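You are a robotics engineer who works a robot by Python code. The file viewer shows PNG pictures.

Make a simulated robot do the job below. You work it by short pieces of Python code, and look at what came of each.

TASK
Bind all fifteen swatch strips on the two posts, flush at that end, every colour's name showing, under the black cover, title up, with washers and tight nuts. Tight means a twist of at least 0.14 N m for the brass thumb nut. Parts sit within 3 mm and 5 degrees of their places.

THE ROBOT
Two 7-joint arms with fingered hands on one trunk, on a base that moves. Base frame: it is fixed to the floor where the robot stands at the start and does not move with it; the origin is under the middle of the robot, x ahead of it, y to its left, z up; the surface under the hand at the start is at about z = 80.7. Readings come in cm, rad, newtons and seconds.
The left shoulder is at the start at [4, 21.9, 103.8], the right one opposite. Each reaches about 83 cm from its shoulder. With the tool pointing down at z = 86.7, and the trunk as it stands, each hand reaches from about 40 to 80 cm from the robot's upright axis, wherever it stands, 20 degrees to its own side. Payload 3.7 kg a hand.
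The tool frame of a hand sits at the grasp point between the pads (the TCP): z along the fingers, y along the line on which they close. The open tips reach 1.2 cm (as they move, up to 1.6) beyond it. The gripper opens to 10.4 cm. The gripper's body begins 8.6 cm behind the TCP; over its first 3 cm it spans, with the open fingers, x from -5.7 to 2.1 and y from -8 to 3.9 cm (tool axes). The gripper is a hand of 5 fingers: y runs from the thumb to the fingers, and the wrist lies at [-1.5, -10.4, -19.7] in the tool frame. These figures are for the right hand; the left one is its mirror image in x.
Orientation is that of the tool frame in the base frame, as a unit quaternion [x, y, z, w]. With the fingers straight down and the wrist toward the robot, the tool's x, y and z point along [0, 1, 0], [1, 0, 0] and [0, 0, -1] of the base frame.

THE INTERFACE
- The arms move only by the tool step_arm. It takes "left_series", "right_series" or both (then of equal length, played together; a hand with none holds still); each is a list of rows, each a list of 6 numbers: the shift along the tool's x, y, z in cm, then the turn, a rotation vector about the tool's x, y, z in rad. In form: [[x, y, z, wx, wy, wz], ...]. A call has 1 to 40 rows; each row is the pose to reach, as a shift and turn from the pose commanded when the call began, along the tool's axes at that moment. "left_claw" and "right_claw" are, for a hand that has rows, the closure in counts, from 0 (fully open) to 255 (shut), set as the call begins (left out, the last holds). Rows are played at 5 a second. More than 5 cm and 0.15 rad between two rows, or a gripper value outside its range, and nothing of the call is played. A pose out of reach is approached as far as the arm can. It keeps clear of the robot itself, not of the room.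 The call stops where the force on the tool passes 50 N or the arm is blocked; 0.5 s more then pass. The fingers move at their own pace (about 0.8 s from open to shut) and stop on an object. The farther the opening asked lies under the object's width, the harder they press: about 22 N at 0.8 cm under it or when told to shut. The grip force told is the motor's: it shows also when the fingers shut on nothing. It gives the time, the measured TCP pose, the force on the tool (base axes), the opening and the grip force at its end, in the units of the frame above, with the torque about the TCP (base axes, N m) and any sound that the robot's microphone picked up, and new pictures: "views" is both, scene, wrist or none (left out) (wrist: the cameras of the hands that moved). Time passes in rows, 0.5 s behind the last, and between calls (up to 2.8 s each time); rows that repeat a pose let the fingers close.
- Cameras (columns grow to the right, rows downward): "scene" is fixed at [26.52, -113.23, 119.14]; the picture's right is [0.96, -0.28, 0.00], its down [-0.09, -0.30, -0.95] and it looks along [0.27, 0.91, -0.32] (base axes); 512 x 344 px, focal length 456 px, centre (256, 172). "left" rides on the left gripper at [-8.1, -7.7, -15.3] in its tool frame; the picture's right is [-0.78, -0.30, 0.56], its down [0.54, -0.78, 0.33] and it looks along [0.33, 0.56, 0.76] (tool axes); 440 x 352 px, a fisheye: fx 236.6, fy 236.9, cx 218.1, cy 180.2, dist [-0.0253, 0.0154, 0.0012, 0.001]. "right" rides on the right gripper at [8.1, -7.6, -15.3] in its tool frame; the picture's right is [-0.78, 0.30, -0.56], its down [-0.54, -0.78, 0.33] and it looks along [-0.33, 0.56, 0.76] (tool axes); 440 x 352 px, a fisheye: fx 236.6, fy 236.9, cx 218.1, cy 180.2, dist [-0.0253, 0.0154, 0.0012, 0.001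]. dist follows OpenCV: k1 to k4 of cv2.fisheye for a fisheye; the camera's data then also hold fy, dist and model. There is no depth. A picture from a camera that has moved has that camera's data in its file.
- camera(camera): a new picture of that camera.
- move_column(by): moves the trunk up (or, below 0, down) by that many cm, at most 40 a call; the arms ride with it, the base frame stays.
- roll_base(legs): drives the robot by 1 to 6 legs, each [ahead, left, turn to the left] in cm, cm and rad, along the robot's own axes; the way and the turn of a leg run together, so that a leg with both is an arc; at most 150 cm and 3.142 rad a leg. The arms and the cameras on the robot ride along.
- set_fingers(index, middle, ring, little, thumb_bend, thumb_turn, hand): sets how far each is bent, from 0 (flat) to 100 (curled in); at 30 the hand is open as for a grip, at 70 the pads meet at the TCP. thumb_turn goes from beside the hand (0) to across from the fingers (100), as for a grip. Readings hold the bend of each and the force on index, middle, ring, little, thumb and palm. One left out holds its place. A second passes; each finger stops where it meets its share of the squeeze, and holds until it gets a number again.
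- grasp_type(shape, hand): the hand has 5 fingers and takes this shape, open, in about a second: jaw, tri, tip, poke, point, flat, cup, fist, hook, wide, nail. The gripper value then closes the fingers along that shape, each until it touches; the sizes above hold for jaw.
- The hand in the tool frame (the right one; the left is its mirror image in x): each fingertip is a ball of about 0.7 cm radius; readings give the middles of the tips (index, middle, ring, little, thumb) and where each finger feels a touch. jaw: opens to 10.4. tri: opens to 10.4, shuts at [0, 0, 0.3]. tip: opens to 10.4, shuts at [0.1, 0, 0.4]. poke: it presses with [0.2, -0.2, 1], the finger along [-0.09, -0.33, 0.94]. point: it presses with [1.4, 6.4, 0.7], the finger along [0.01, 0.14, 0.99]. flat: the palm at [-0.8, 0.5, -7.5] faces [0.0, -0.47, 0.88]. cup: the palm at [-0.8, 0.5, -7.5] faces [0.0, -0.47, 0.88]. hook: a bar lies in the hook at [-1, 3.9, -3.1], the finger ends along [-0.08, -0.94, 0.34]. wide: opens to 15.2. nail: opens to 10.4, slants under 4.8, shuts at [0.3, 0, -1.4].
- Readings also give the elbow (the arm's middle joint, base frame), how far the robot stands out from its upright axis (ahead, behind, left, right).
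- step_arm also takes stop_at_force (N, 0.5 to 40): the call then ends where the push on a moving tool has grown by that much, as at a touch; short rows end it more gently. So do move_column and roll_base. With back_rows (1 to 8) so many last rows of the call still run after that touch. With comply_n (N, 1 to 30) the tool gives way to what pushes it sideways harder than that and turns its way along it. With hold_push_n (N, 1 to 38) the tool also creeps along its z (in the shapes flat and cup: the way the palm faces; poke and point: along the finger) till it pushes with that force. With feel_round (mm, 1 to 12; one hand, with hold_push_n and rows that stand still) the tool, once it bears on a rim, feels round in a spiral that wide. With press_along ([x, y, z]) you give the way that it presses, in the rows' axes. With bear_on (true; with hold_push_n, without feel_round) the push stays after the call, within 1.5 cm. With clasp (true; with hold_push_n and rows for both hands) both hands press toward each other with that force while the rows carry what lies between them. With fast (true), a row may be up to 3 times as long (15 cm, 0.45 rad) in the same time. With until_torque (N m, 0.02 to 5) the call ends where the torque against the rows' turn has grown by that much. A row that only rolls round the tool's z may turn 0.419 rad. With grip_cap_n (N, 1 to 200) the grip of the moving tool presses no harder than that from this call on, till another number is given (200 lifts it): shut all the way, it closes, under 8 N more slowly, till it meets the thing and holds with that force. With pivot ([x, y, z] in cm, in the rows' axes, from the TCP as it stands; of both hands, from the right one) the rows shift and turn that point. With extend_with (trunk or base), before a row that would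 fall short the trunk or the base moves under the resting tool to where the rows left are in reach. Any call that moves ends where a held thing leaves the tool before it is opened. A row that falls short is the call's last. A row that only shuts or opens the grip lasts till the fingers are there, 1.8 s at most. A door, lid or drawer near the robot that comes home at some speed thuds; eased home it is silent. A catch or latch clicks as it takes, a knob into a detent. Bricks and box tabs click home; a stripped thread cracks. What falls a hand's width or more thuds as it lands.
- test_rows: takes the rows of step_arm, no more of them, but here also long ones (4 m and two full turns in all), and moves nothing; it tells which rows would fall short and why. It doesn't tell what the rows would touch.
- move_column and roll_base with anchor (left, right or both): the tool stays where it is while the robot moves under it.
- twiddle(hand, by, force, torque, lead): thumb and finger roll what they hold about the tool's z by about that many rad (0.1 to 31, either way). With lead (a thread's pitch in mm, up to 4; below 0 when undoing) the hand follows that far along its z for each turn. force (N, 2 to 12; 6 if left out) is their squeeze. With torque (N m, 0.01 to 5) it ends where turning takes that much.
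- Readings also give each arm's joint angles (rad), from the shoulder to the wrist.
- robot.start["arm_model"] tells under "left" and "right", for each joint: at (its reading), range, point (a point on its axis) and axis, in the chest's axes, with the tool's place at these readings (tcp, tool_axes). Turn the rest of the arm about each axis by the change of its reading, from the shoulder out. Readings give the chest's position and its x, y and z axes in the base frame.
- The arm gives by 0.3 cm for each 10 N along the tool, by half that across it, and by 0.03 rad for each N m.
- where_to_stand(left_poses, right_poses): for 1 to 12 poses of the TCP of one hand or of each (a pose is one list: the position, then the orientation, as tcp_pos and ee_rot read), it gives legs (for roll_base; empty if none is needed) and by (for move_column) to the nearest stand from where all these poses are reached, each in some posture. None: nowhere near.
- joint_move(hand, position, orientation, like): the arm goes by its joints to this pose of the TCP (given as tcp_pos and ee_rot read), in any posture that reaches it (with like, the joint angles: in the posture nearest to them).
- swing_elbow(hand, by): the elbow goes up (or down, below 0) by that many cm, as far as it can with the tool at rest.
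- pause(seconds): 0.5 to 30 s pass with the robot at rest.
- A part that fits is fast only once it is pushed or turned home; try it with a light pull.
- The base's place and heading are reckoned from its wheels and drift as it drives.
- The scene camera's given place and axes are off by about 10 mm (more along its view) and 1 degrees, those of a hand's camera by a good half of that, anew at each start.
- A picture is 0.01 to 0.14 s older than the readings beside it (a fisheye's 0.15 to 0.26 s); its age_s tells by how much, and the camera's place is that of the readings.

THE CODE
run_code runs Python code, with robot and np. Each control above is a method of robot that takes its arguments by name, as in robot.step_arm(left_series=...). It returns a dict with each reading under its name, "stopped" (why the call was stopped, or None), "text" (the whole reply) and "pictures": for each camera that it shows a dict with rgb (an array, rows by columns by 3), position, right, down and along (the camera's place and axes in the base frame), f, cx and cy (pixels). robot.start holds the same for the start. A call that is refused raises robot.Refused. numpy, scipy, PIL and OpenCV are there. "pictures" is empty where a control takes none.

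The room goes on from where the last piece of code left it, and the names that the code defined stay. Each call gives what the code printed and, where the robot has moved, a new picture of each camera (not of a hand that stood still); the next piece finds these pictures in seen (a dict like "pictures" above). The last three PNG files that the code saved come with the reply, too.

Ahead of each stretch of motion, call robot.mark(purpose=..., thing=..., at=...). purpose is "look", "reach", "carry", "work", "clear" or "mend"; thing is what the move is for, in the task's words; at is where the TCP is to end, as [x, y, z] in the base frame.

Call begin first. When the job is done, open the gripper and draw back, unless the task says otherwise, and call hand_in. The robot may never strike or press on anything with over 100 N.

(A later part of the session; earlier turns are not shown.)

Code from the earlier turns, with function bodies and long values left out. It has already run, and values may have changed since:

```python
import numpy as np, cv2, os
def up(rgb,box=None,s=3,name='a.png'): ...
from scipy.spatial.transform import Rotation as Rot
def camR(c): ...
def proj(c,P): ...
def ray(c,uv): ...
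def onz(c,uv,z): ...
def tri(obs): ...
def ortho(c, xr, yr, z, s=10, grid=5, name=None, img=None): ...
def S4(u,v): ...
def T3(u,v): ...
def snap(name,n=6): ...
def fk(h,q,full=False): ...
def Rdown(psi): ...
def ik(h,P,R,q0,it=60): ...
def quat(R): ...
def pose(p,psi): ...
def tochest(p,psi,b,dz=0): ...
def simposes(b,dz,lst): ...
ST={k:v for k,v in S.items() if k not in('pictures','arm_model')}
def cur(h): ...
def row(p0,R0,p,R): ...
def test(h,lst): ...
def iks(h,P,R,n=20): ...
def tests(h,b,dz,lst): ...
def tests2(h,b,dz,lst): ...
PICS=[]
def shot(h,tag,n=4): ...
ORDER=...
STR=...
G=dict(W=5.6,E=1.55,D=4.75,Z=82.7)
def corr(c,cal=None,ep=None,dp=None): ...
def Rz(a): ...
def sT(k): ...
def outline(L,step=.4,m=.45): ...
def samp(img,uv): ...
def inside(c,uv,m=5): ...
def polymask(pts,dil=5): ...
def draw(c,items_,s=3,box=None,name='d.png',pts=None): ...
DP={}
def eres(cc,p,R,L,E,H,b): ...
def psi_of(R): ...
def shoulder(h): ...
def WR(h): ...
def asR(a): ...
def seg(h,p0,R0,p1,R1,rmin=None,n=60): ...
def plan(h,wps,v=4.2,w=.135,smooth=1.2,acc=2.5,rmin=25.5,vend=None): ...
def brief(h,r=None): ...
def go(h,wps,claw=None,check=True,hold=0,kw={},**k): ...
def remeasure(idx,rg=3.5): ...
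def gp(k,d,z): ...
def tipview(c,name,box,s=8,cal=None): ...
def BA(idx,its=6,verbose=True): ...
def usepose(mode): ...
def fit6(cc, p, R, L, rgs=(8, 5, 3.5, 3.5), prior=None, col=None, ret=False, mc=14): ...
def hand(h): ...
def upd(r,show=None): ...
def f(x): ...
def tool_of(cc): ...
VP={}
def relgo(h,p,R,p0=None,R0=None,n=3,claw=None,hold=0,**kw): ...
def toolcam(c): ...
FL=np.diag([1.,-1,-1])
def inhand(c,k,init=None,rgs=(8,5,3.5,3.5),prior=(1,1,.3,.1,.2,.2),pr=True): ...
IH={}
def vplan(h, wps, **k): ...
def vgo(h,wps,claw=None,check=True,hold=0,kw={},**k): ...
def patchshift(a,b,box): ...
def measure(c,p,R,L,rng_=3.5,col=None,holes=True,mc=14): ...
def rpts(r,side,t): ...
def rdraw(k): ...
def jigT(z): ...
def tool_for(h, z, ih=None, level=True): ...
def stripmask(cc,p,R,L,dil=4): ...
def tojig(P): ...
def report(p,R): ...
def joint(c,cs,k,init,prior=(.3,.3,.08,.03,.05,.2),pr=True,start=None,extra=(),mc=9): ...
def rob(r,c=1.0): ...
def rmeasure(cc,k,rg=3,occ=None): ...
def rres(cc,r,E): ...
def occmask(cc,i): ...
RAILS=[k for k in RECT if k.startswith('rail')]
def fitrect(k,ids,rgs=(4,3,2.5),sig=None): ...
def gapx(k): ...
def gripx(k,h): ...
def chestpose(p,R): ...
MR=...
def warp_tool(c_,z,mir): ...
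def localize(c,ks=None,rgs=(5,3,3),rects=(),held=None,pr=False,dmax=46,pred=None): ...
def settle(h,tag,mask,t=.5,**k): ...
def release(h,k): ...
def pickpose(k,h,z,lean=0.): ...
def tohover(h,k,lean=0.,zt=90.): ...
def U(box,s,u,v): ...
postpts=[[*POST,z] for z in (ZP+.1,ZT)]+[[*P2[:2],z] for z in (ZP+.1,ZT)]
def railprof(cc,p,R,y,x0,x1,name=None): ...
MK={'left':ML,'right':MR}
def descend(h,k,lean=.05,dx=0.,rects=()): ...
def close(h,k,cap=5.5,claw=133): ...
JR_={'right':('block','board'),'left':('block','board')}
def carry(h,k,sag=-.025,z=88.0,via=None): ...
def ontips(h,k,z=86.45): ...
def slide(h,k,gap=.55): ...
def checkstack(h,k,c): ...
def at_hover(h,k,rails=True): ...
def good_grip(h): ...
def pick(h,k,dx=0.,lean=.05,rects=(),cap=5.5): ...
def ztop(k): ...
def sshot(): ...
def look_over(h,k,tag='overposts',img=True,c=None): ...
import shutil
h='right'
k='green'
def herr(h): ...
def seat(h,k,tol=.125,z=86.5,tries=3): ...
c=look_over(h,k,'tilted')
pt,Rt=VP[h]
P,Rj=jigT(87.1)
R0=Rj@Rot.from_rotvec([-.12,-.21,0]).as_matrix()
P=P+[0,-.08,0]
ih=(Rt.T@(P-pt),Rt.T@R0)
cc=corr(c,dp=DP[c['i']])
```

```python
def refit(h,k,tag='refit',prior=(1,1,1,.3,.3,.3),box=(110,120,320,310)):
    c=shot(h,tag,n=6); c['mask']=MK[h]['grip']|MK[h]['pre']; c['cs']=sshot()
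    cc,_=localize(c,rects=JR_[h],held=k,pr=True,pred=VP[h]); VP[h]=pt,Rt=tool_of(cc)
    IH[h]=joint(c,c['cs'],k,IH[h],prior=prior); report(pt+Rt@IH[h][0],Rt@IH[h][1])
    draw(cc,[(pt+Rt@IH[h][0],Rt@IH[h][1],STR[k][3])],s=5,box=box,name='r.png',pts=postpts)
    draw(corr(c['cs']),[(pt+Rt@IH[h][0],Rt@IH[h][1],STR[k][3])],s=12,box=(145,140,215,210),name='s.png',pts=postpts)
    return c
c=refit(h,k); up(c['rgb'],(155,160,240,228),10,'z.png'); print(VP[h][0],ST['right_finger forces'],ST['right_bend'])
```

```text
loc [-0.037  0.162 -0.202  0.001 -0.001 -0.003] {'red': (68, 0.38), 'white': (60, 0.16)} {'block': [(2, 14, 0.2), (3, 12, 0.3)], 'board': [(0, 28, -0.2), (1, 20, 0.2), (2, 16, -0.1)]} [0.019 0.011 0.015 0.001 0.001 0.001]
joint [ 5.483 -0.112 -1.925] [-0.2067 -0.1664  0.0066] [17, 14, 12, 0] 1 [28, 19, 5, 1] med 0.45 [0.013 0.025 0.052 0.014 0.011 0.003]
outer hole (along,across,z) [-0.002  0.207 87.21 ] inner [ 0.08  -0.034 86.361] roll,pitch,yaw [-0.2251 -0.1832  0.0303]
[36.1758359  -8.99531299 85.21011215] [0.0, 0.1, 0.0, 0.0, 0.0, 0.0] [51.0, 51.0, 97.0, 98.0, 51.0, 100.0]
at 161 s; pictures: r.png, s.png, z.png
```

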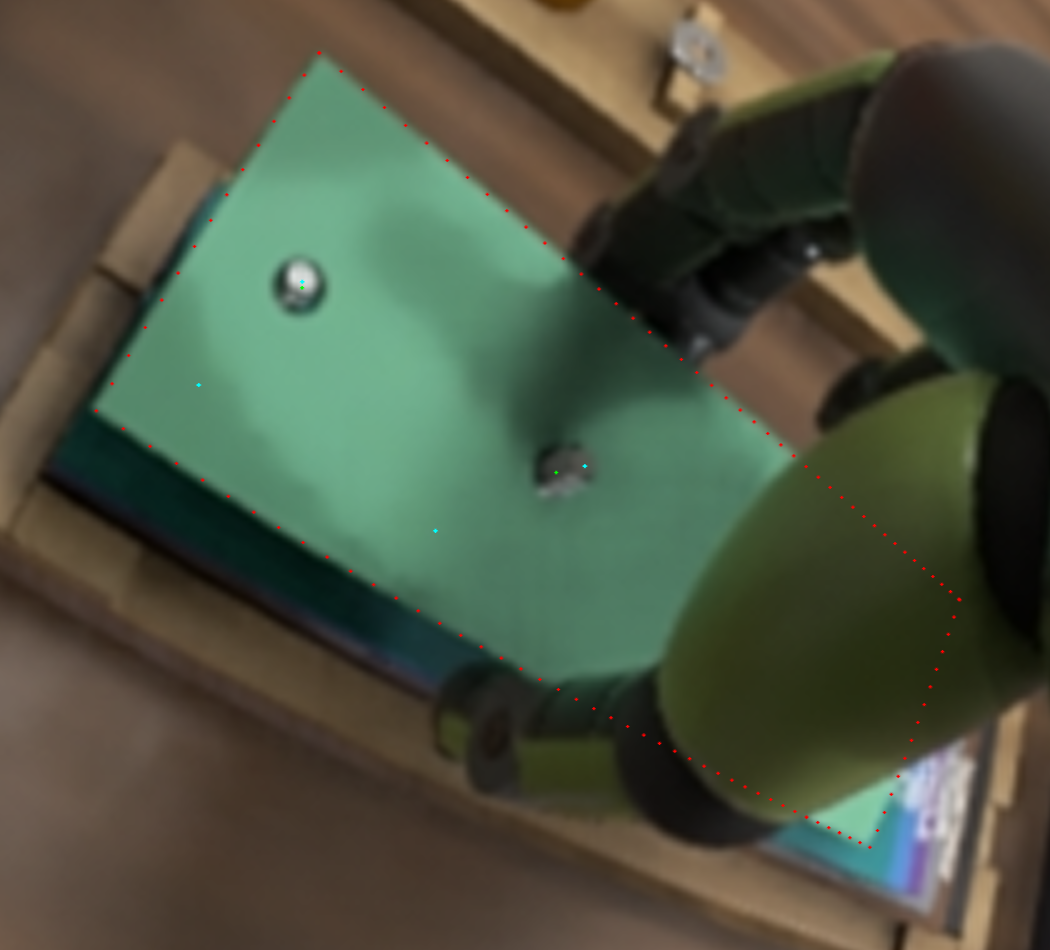

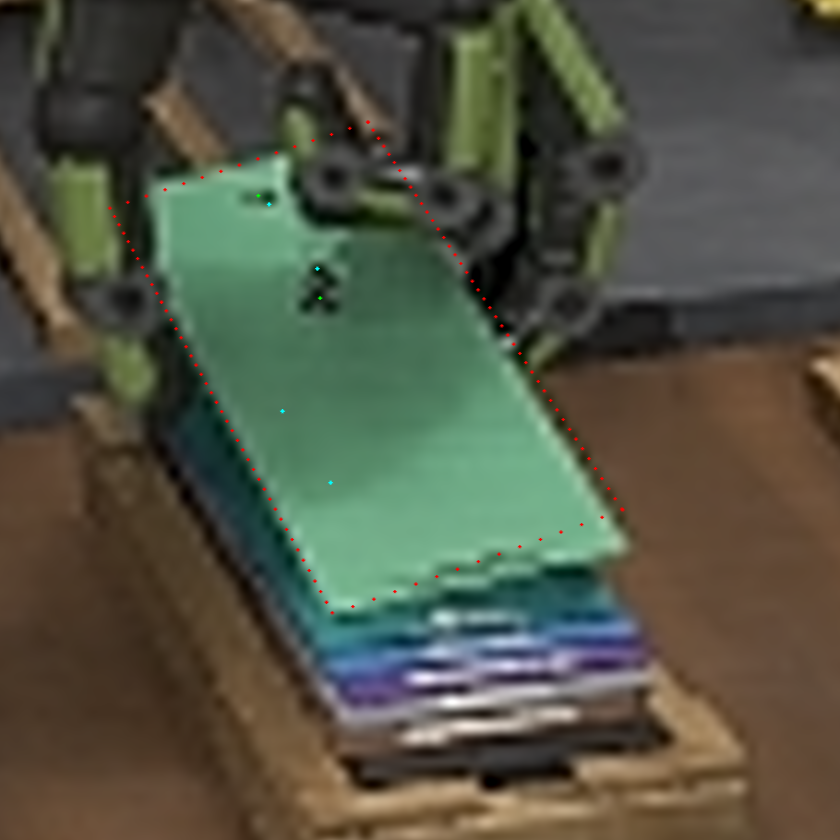

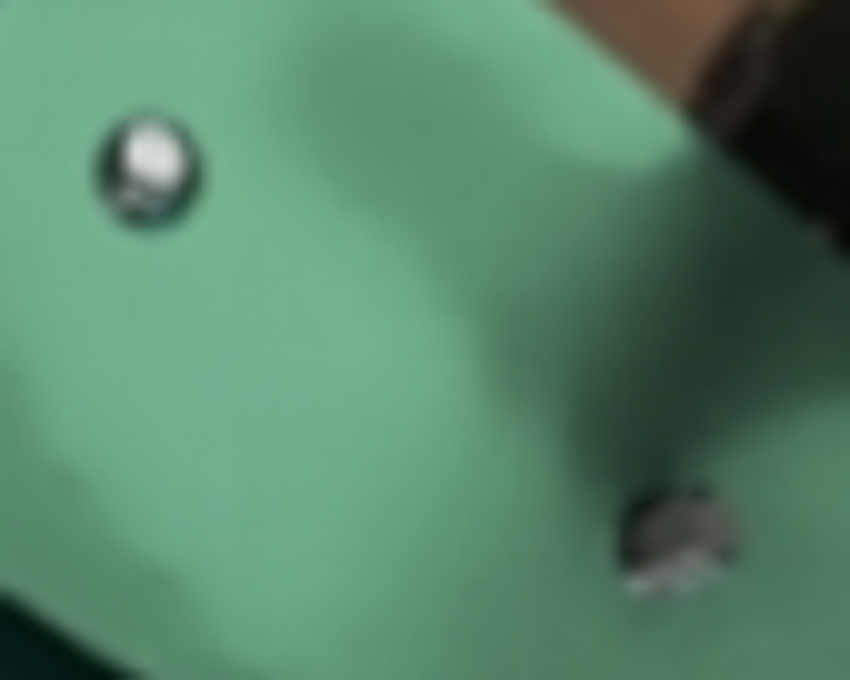

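```python
robot.mark(purpose='mend',thing='green swatch strip',at=[float(x) for x in VP[h][0]])
upd(robot.pause(seconds=.5)); hand(h)
c=refit(h,k); up(c['rgb'],(155,160,240,228),10,'z.png')
```

```text
{'tcp_pos': [36.32, -9.08, 85.54], 'force': [0.1, -0.4, -0.6], 'finger_gap': 4.98, 'grasp_force': 0.0, 'bend': [51.0, 51.0, 95.0, 96.0, 52.0, 100.0], 'finger forces': [0.0, 0.0, 0.1, 0.0, 0.0, 0.0], 'fingertips': [[0.8, 3.22, 0.42], [-0.89, 3.2, 0.4], [-2.52, -0.71, -5.6], [-3.66, -0.79, -6.21], [0.02, -3.32, 0.25]]}
loc [-0.065  0.194 -0.171  0.001 -0.001 -0.003] {'red': (69, 0.3), 'white': (60, 0.15)} {'block': [(2, 14, 0.3), (3, 11, 0.3)], 'board': [(0, 28, -0.2), (1, 20, 0.1), (2, 16, -0.1)]} [0.019 0.011 0.015 0.001 0.001 0.001]
joint [ 5.402 -0.019 -1.838] [-0.0673 -0.1837  0.0134] [17, 16, 12, 0] 1 [31, 21, 4, 3] med 0.22 [0.012 0.027 0.05  0.008 0.006 0.003]
outer hole (along,across,z) [-0.051  0.158 87.153] inner [ 0.047 -0.065 86.217] roll,pitch,yaw [-0.0855 -0.1987  0.0385]
at 161 s; pictures: scene, r.png, s.png, z.png
```

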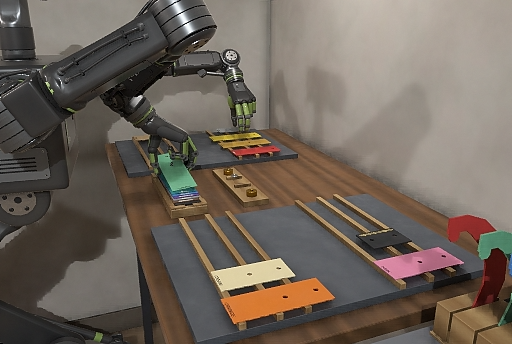

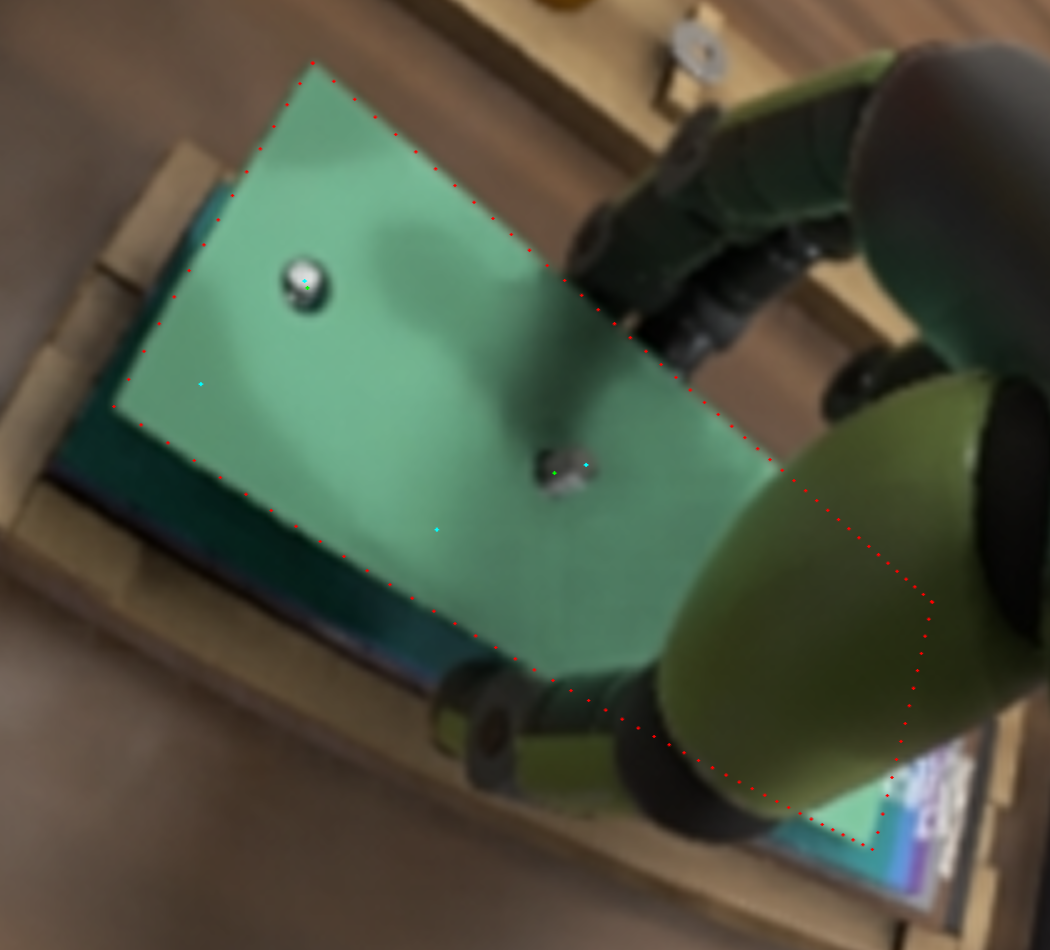

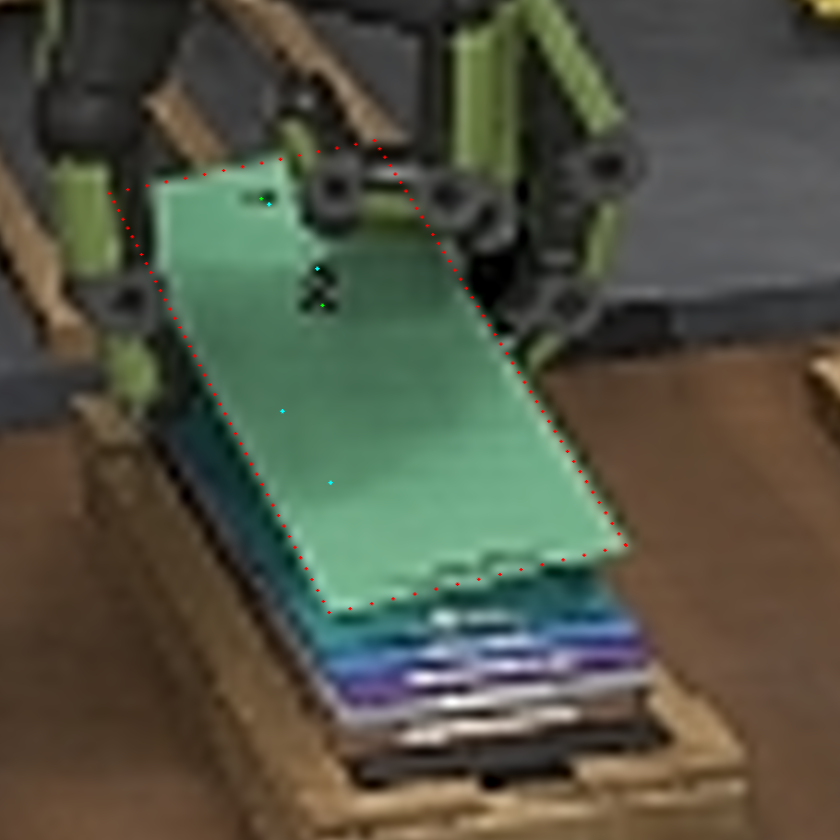

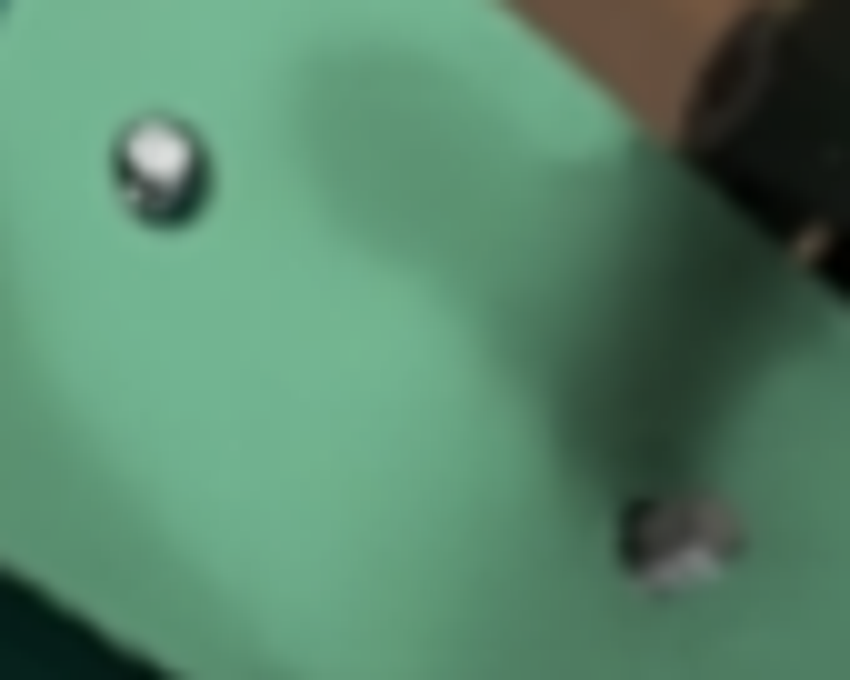

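```python
upd(robot.step_arm(right_series=[[0]*6]*4,right_claw=85)); hand(h)
c=refit(h,k); up(c['rgb'],(155,160,240,228),10,'z.png')
```

```text
{'tcp_pos': [36.32, -9.08, 85.54], 'force': [1.0, -0.5, 0.0], 'finger_gap': 7.0, 'grasp_force': 0.1, 'bend': [43.0, 43.0, 95.0, 96.0, 43.0, 99.0], 'finger forces': [0.1, 0.1, 0.0, 0.0, 0.0, 0.0], 'fingertips': [[0.85, 4.19, 0.4], [-0.93, 4.28, 0.45], [-2.54, -0.77, -5.48], [-3.64, -0.91, -6.05], [-0.07, -4.22, 0.34]]}
loc [-0.077  0.193 -0.168  0.001 -0.002 -0.003] {'red': (69, 0.32), 'white': (58, 0.15)} {'block': [(2, 14, 0.3), (3, 11, 0.3)], 'board': [(0, 28, -0.1), (1, 20, 0.2), (2, 16, -0.0)]} [0.02  0.011 0.016 0.001 0.001 0.001]
joint [ 5.387  0.006 -1.868] [ 0.0302 -0.2034  0.021 ] [17, 15, 12, 0] 1 [25, 19, 5, 1] med 0.2 [0.012 0.027 0.048 0.007 0.007 0.004]
outer hole (along,across,z) [-0.067  0.138 87.185] inner [ 0.051 -0.079 86.152] roll,pitch,yaw [ 0.0121 -0.217   0.0469]
at 163 s; pictures: scene, right, r.png, s.png, z.png
```

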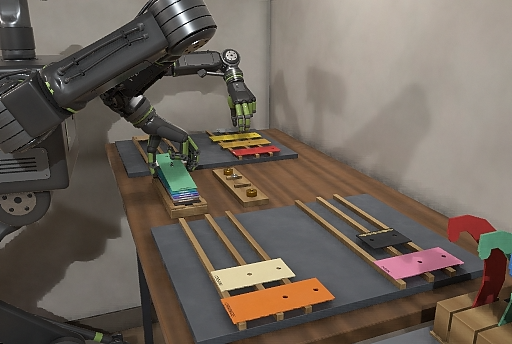

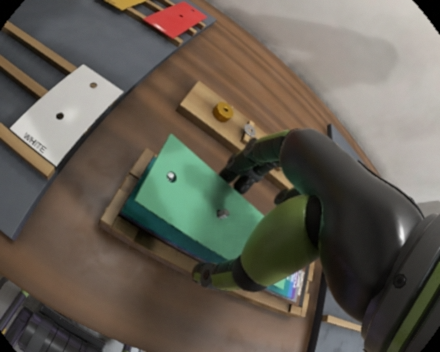

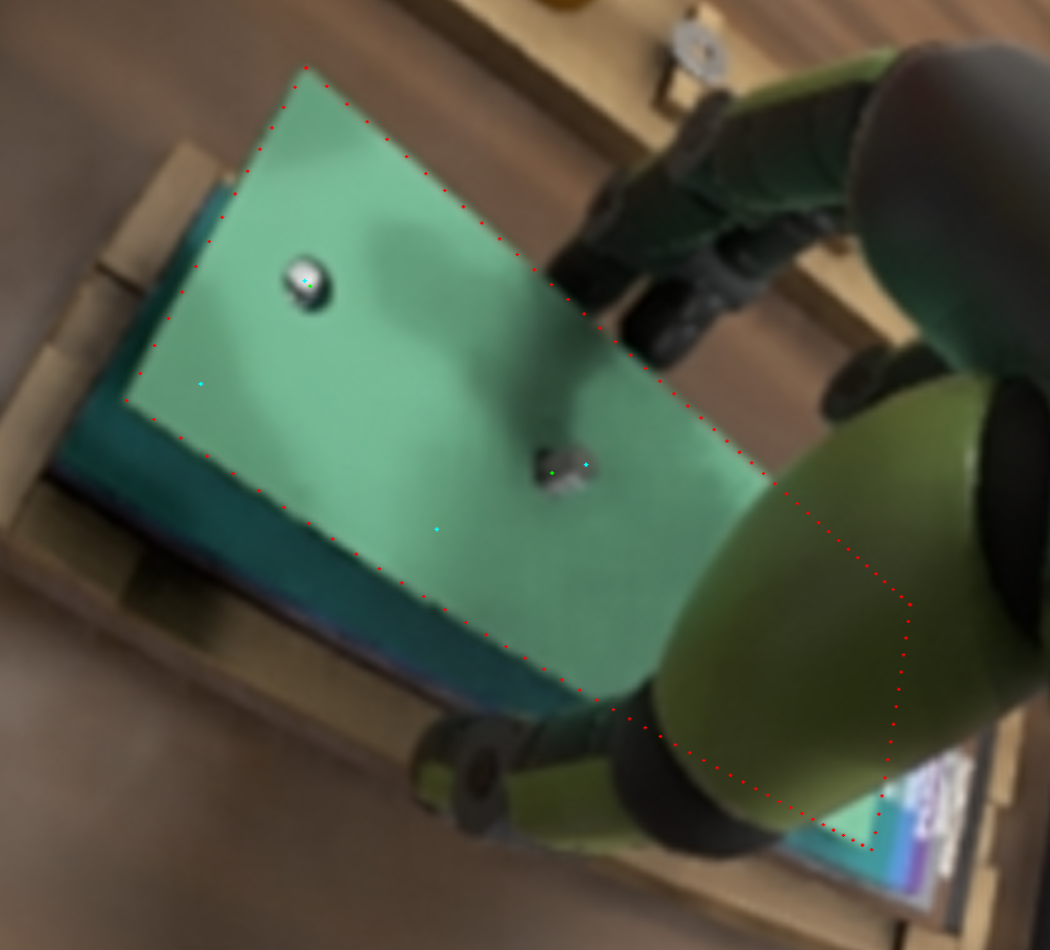

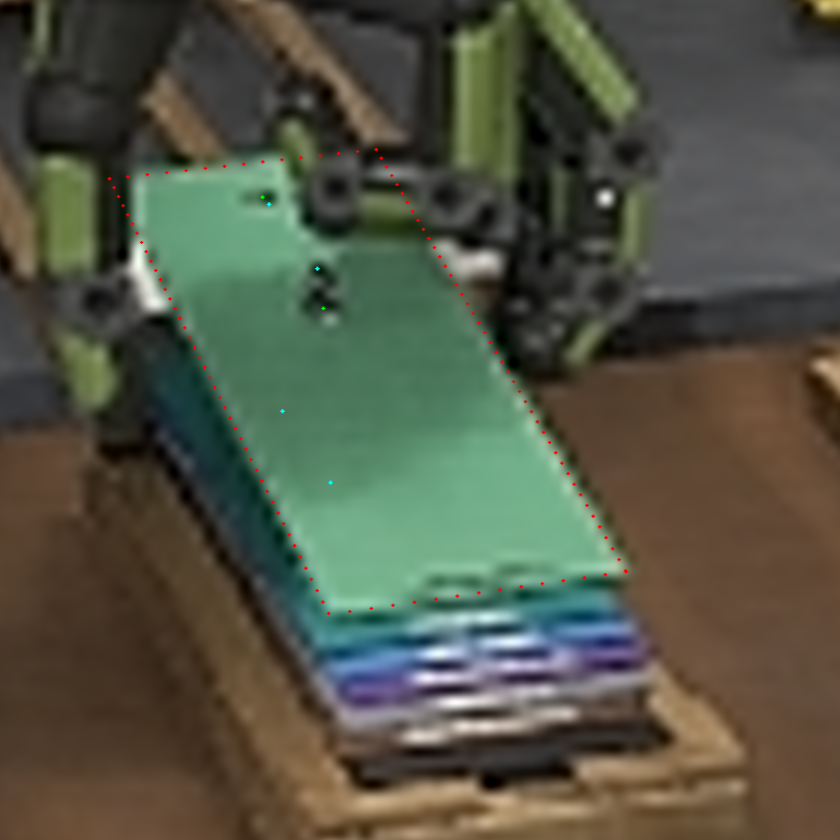

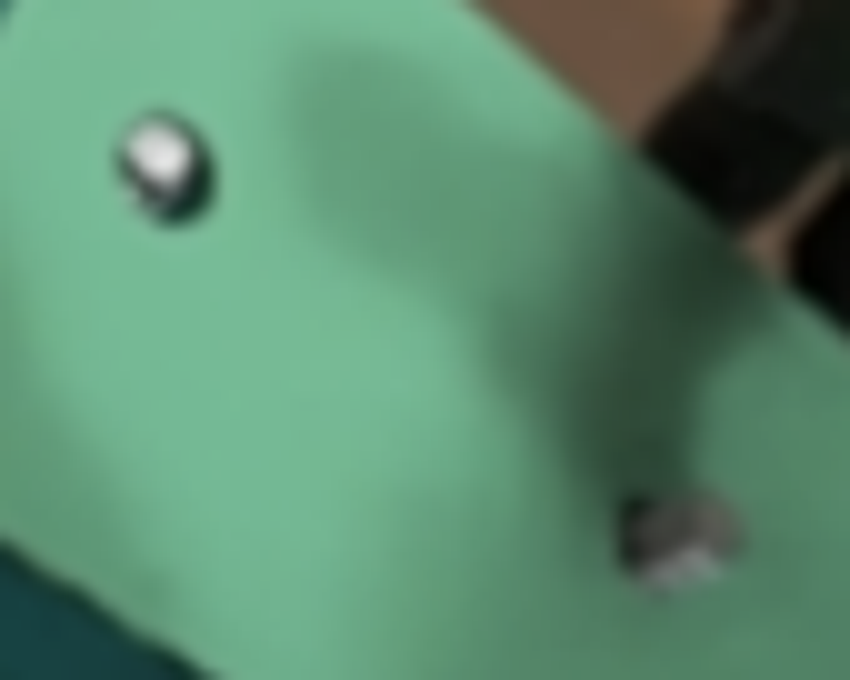

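```python
pt,Rt=VP[h]; th=np.array([-.07,-4.22,.34]); print(np.round(tojig(pt+Rt@th),2))
P,Rj=jigT(0)
def thumb_at(al,ac,z,R): return P+Rj@[al,ac,z]-R@th
a=thumb_at(-.9,4.1,87.05,Rt); b=thumb_at(-.9,3.3,87.05,Rt)
robot.mark(purpose='mend',thing='green swatch strip',at=[float(x) for x in b])
r1=vplan(h,[(a,Rt)],v=1.3,w=.04,acc=1.5); n=7
r2=[row(pt,Rt,a+(b-a)*(i+1)/n,Rt) for i in range(n)]
rows=[[float(x) for x in r] for r in list(r1)+r2+[r2[-1]]]
print(robot.test_rows(right_series=rows)['text'][:100])
upd(robot.step_arm(right_series=rows)); Pw=(pt+Rt@IH[h][0],Rt@IH[h][1]); VP[h]=(b,Rt); IH[h]=(Rt.T@(Pw[0]-b),IH[h][1]); hand(h)
c=shot(h,'nudged'); c['mask']=MR['pre']|MR['grip']; checkstack(h,k,c)
```

```text
[-5.59  4.19 84.81]
every row is in reach
right fingertips at the last pose, as now bent (base frame): [[40.8, -3.1, 87.
{'tcp_pos': [36.74, -4.31, 87.67], 'force': [0.1, -0.4, -0.6], 'finger_gap': 7.01, 'grasp_force': 0.1, 'bend': [43.0, 43.0, 95.0, 96.0, 43.0, 99.0], 'finger forces': [0.0, 0.1, 0.0, 0.1, 0.0, 0.0], 'fingertips': [[0.85, 4.19, 0.4], [-0.93, 4.28, 0.45], [-2.54, -0.77, -5.48], [-3.64, -0.91, -6.05], [-0.07, -4.22, 0.34]]}
outer hole (along,across,z) [ 0.13   0.03  83.901] inner [ 0.131 -0.044 83.859] roll,pitch,yaw [ 0.0003 -0.0086  0.0155]
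expected z 83.73 {'n': [18, 18, 7, 2], 'holes': 1, 'med': 0.33, 'sd': array([0.046, 0.037, 0.111, 0.01 , 0.007, 0.003])}
at 165 s; pictures: scene, right, s.png, r.png
```

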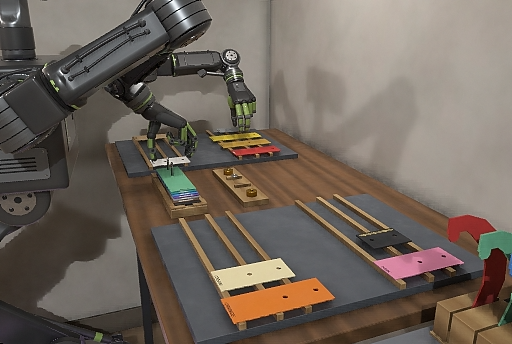

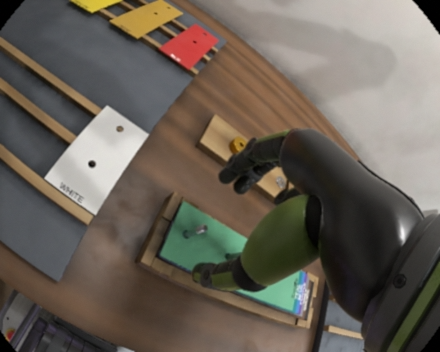

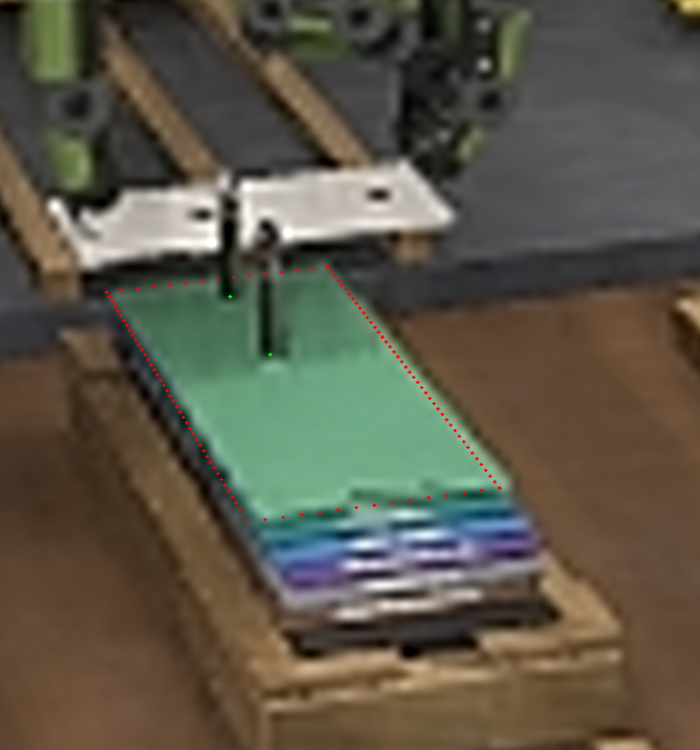

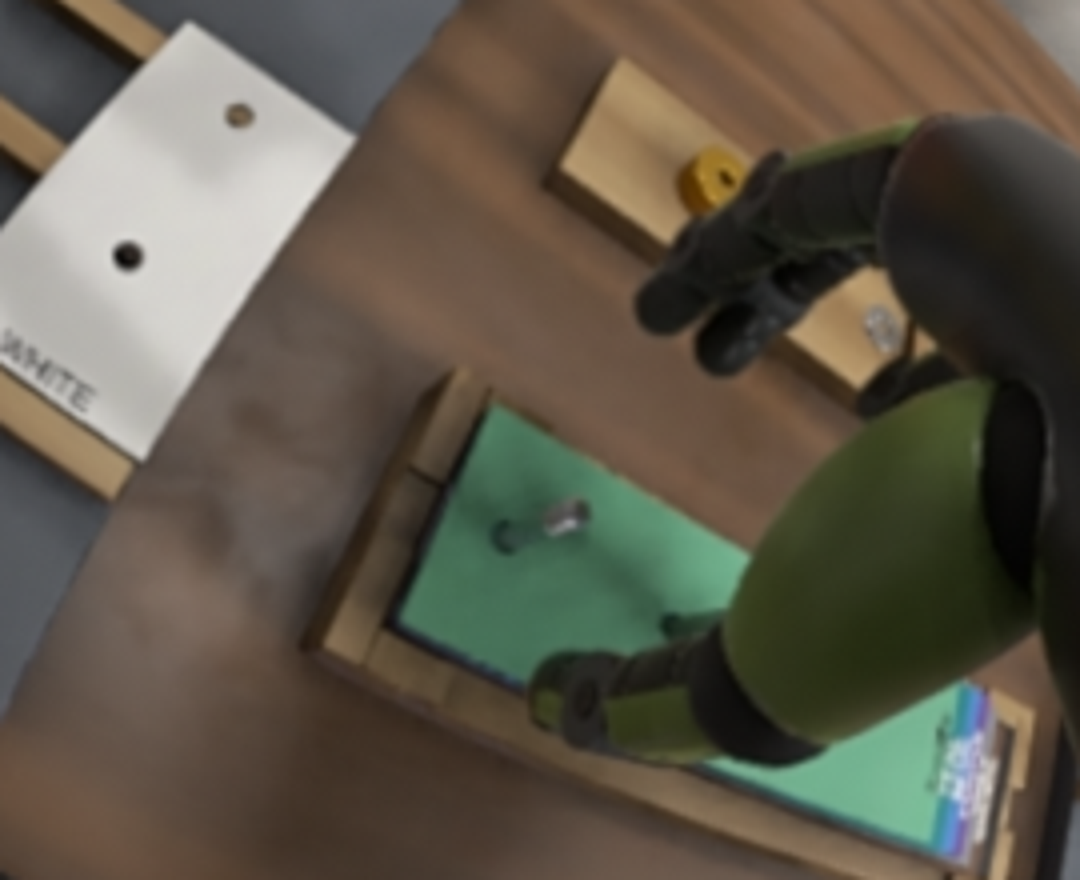

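```python
tohover('right','orange',lean=.07)
c,cc=at_hover('right','orange'); shutil.copy('h.png','hr.png')
c,cc=at_hover('left','yellow')
for k_ in ORDER[6:]: print(k_,round(STR[k_][3],2),'grip',round(gripx(k_,'right'),2),'com',round(1.5-STR[k_][3]/2,2))
```

```text
right t 170.5 p [ 45.91 -62.    86.09] psi -1.4730 tilt [-0.003 -0.068] F [0.1, -0.5, -0.8] gap 7.01 grip 0.1 q [ 2.27  1.43 -2.26  1.9  -2.13  1.7  -1.25] chest z 103.36
loc [-0.077 -0.113 -0.081 -0.004  0.001  0.001] {'orange': (53, 0.19), 'pink': (30, 0.18), 'cream': (53, 0.24)} {} [0.009 0.009 0.016 0.002 0.001 0.001]
orange moved [0.005 0.01  0.   ] 0.0035 {'n': [15, 26, 12, 0], 'holes': 2, 'med': 0.14, 'sd': array([0.01 , 0.011, 0.005, 0.001, 0.001, 0.003])}
model rails [-12.29  -6.94  -2.67] gap edges -6.44 -3.17 com -5.88
seen (array([-2.98, -2.82, -2.66]), array([-4.38]))
loc [-0.056 -0.061 -0.014 -0.002 -0.    -0.   ] {'yellow': (66, 0.21), 'gold': (50, 0.24), 'red': (65, 0.17), 'silver': (36, 0.28), 'white': (19, 0.42)} {} [0.01  0.007 0.015 0.001 0.001 0.001]
yellow moved [0.011 0.017 0.   ] 0.0019 {'n': [24, 34, 0, 9], 'holes': 1, 'med': 0.15, 'sd': array([0.013, 0.017, 0.005, 0.001, 0.001, 0.002])}
model rails [-12.77  -7.63  -3.54] gap edges -7.13 -4.04 com -6.69
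seen (array([-7.99, -3.83]), array([-8.29, -7.03, -2.87]))
yellow 16.37 grip -5.58 com -6.69
gold 15.41 grip -5.21 com -6.21
orange 14.76 grip -4.81 com -5.88
red 13.94 grip -4.45 com -5.47
pink 13.23 grip -3.68 com -5.11
tan 12.77 grip -3.51 com -4.88
cream 11.65 grip -2.32 com -4.32
silver 10.79 grip -5.39 com -3.9
white 9.94 grip -1.77 com -3.47
cover 7.8 grip -0.96 com -2.4
at 170 s; pictures: scene, right, hr.png, h.png
```

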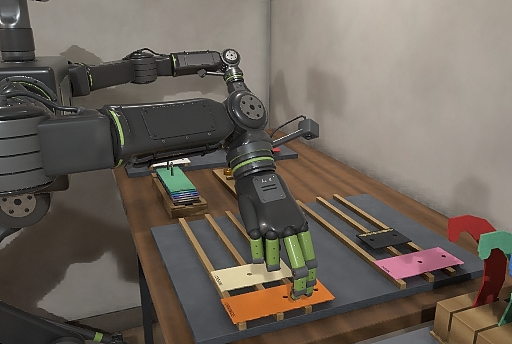

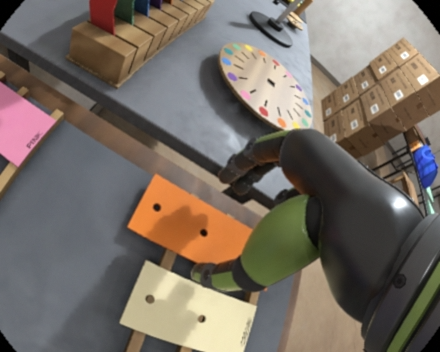

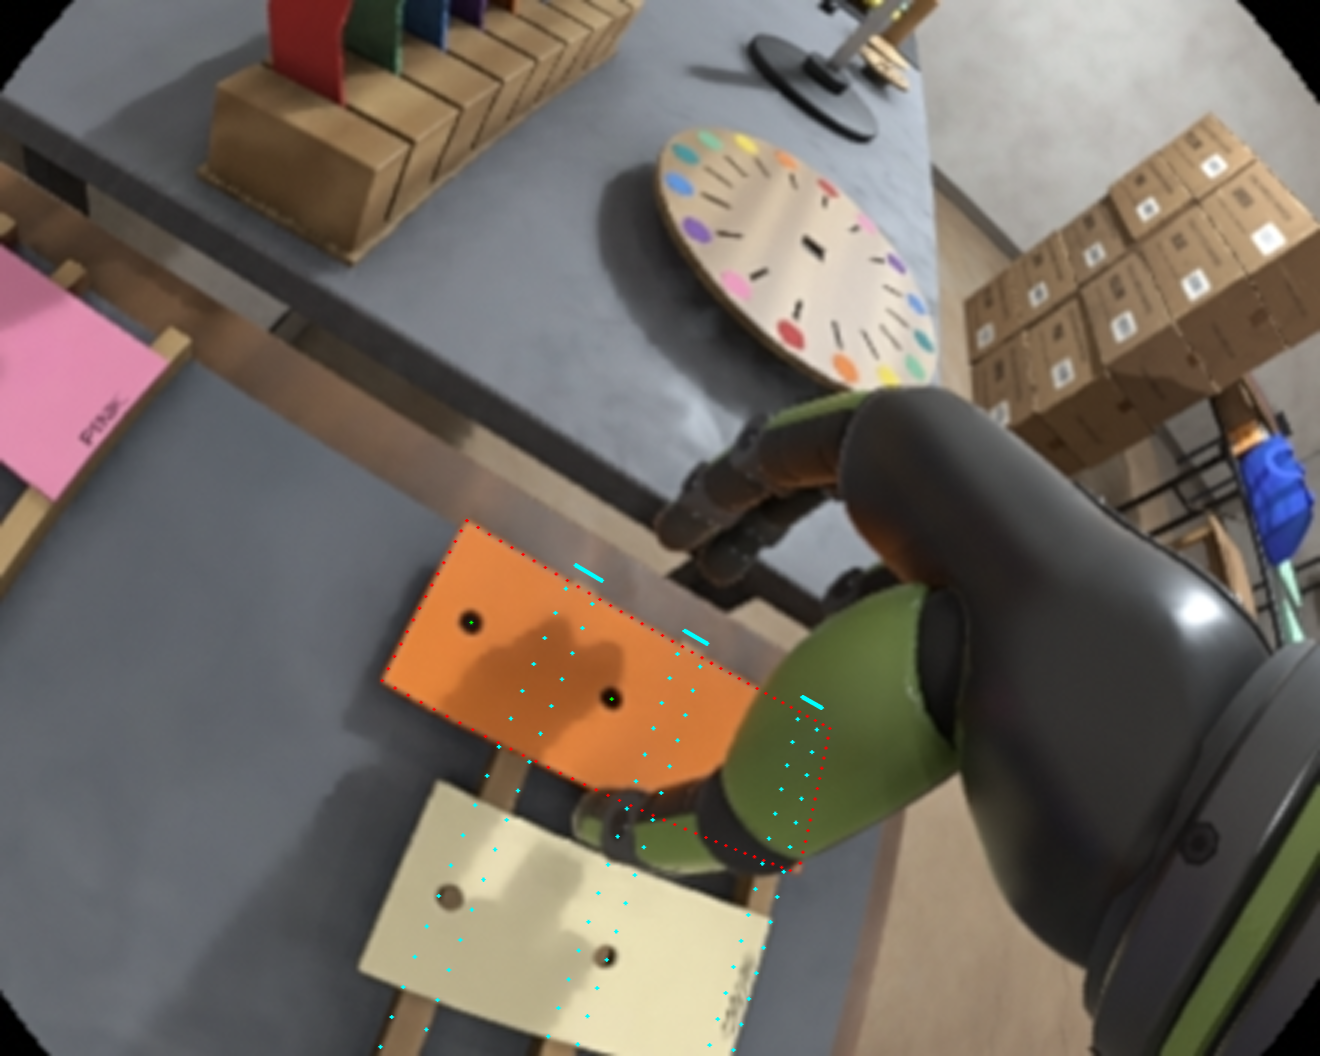

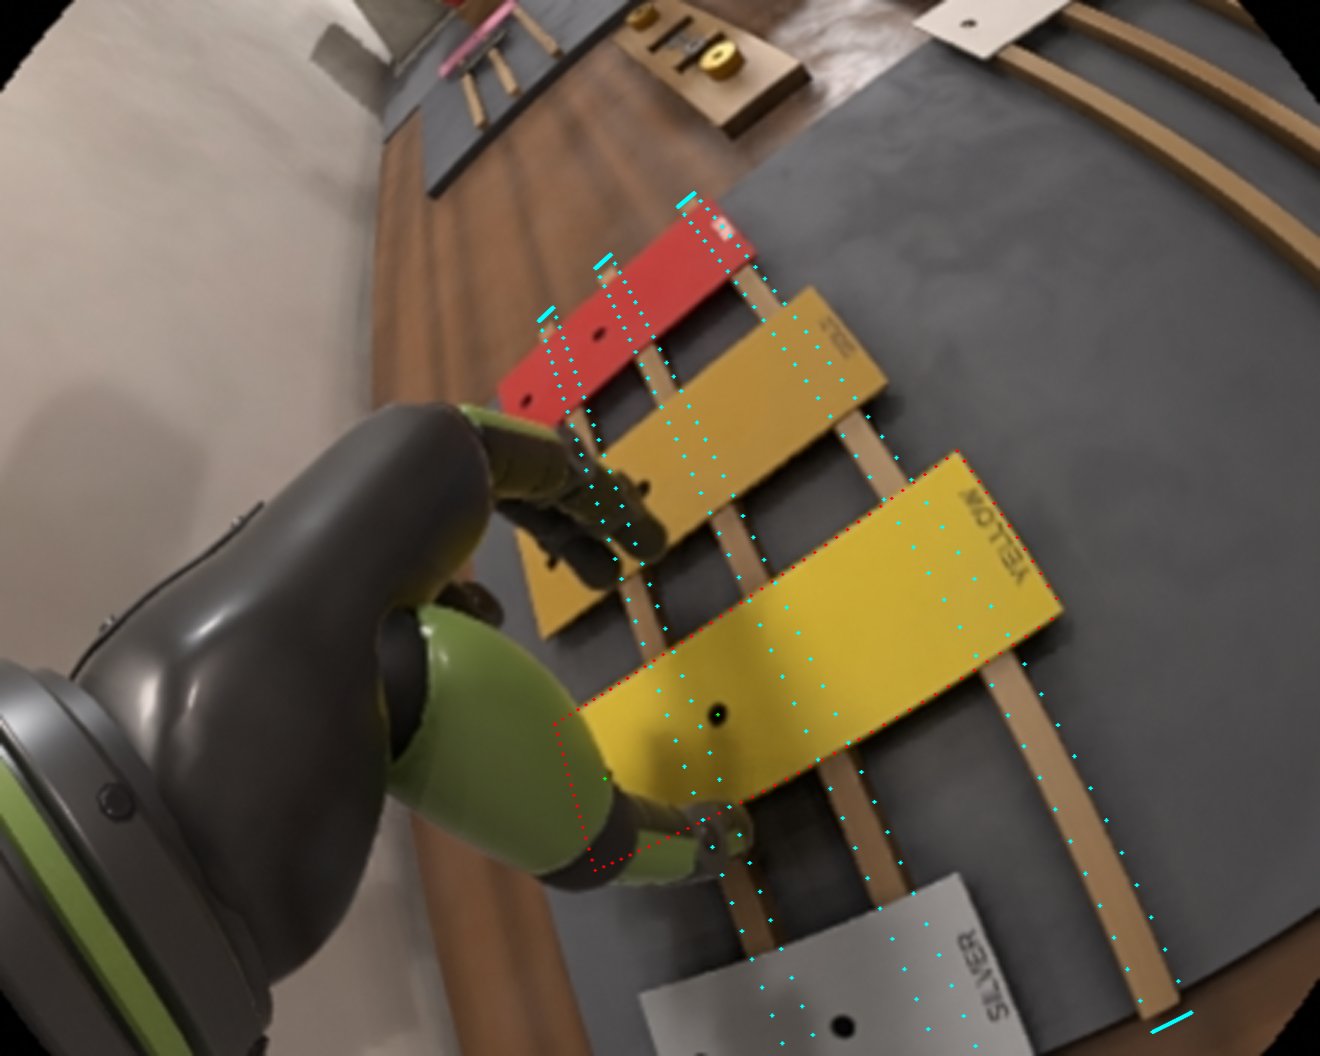

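```python
h='left';k='yellow'
robot.mark(purpose='reach',thing='yellow swatch strip',at=[float(x) for x in pickpose(k,h,82.75,.05)[0]])
if pick(h,k,dx=0.,lean=.055): c=carry(h,k,sag=-.015,z=87.7)
```

```text
left t 172.6 p [62.   28.86 82.8 ] psi -1.4832 tilt [-0.01  -0.056] F [1.0, 0.9, 0.4] gap 6.89 grip 0.2 q [ 1.57  0.81 -1.6   0.7   2.26 -1.52 -1.64] chest z 103.36
loc [ 0.032 -0.093 -0.008 -0.002 -0.001 -0.   ] {'yellow': (47, 0.28), 'gold': (46, 0.22), 'red': (73, 0.18), 'silver': (34, 0.28)} {} [0.01  0.007 0.014 0.001 0.001 0.001]
at [61.936 28.752 82.753] err [ 0.053 -0.093 -0.007] tilt err [-0.003  0.002  0.002] fingers [1.0, 0.1, 0.1, 0.1, 0.1, 0.0]
not closed
at 173 s; pictures: scene, left
```

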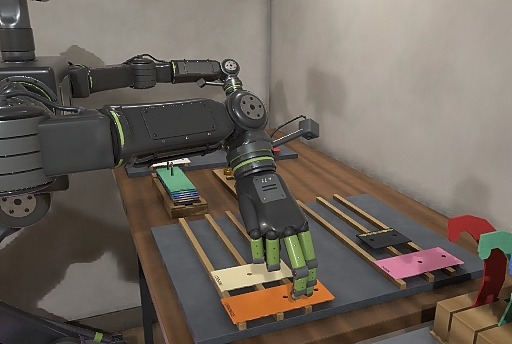

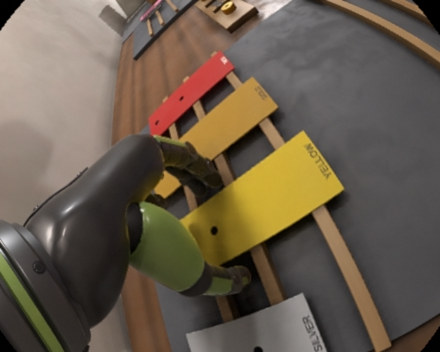

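```python
hand(h); c=PICS[-1]; cc=corr(c,dp=DP[c['i']]); p,R=sT(k)
draw(cc,[(p,R,STR[k][3])],name='h.png',s=6,box=(140,120,310,310),pts=np.concatenate([rdraw(n) for n in RAILS if n[4:6]=='Lf']))
pt,Rt=VP[h]; print(np.round((pt+np.array(ST['left_fingertips'])@Rt.T-p)@R,2))
```

```text
{'tcp_pos': [62.0, 28.86, 82.8], 'force': [1.0, 0.9, 0.4], 'finger_gap': 6.89, 'grasp_force': 0.2, 'bend': [43.0, 43.0, 95.0, 96.0, 44.0, 99.0], 'finger forces': [1.0, 0.1, 0.1, 0.1, 0.1, 0.0], 'fingertips': [[-0.82, 4.25, 0.4], [0.86, 4.25, 0.44], [2.48, -0.72, -5.43], [3.66, -0.8, -6.16], [0.03, -4.37, 0.28]], 'touch': [[-1.29, 4.12, 0.62], None, None, None, None]}
[[-6.26 -4.35 -0.24]
 [-4.58 -4.36 -0.19]
 [-3.29  0.72  5.68]
 [-2.15  0.81  6.47]
 [-5.4   4.27 -0.23]]
at 173 s; pictures: h.png
```

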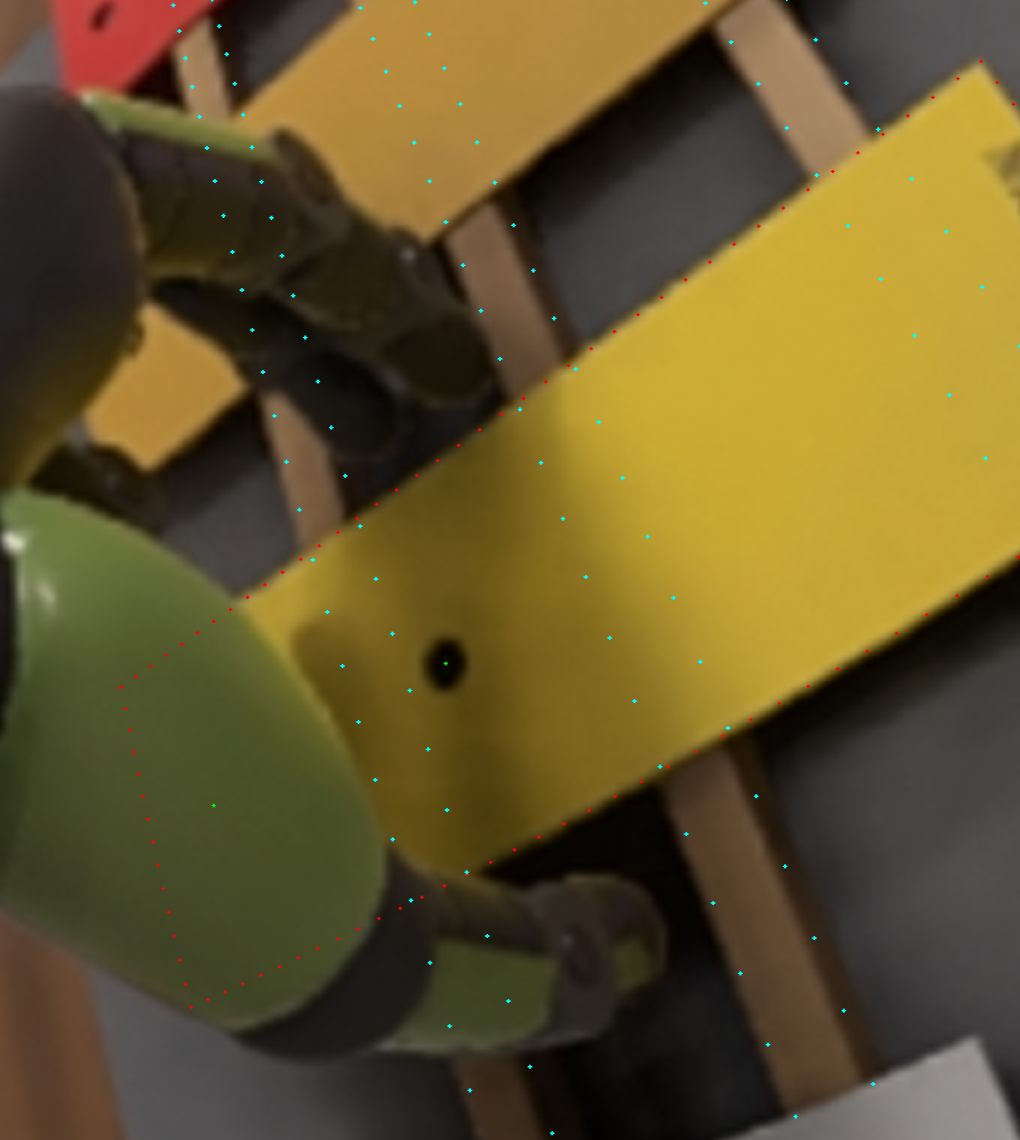

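```python
pt,Rt=VP[h]; p,R=sT(k); q=pt+R@[.14,.08,0]
relgo(h,q,Rt,n=1); print(ST['left_finger forces'])
c=close(h,k)
if good_grip(h): c=carry(h,k,sag=-.015,z=87.7)
```

```text
[0.0, 0.0, 0.0, 0.0, 0.1, 0.0]
{'tcp_pos': [62.22, 29.13, 82.91], 'force': [-0.6, -0.7, 0.5], 'finger_gap': 5.17, 'grasp_force': 5.3, 'bend': [50.0, 51.0, 100.0, 100.0, 49.0, 100.0], 'finger forces': [1.3, 3.0, 0.0, 0.1, 4.3, 0.1], 'fingertips': [[-0.82, 3.33, 0.44], [0.97, 3.23, 0.36], [2.55, -0.51, -6.4], [3.66, -0.65, -6.89], [-0.16, -3.47, 0.32]], 'touch': [[-0.88, 2.7, 0.36], [0.9, 2.73, 0.42], None, None, [0.05, -2.89, 0.31]]}
expected [ 5.303 -0.03   0.429] [0.018  0.057  0.0014]
in hand [ 5.268 -0.431  0.433] roll,pitch,yaw [0.0127 0.0563 0.0435] {'n': [21, 21, 0, 6], 'holes': 1, 'med': 0.21, 'sd': array([0.014, 0.03 , 0.041, 0.008, 0.007, 0.004])}
grip ok True
left t 181.0 p [36.23 -8.54 87.66] psi 0.0522 tilt [ 0.045 -0.004] F [0.3, 0.7, -0.1] gap 5.17 grip 5.1 q [ 2.    0.18 -1.72  2.35  1.32 -1.65  2.2 ] chest z 103.54
{'tcp_pos': [36.23, -8.54, 87.66], 'force': [0.3, 0.7, -0.1], 'finger_gap': 5.17, 'grasp_force': 5.1, 'bend': [50.0, 51.0, 100.0, 100.0, 49.0, 100.0], 'finger forces': [1.2, 3.1, 0.0, 0.0, 4.4, 0.1], 'fingertips': [[-0.83, 3.3, 0.41], [0.97, 3.23, 0.36], [2.55, -0.51, -6.4], [3.57, -0.59, -6.87], [0.02, -3.49, 0.33]], 'touch': [[-0.87, 2.69, 0.39], [0.86, 2.73, 0.36], None, None, [0.0, -2.91, 0.31]]}
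in hand [ 5.297 -0.397  0.388] roll,pitch,yaw [0.0137 0.0413 0.0445] {'n': [21, 21, 0, 7], 'holes': 1, 'med': 0.1, 'sd': array([0.015, 0.042, 0.075, 0.009, 0.01 , 0.006])}
loc [-0.049  0.195  0.118  0.     0.001  0.002] {'white': (23, 0.16)} {'block': [(0, 8, 0.1), (3, 14, 0.2)], 'board': [(0, 47, 0.0), (1, 43, 0.1), (3, 16, -0.2)]} [0.023 0.025 0.02  0.001 0.001 0.001]
outer hole (along,across,z) [ 0.34   0.018 87.584] inner [ 0.34   0.008 87.562] roll,pitch,yaw [ 0.004  -0.0046  0.0021]
joint [ 5.295 -0.404  0.374] [0.015  0.041  0.0447] [21, 21, 0, 9] 1 [0, 0, 0, 0] med 0.13 [0.013 0.039 0.068 0.008 0.01  0.005]
outer hole (along,across,z) [ 0.338  0.025 87.598] inner [ 0.338  0.014 87.574] roll,pitch,yaw [ 0.0053 -0.0049  0.0023]
at 181 s; pictures: scene, left, g.png, r.png, s.png
```

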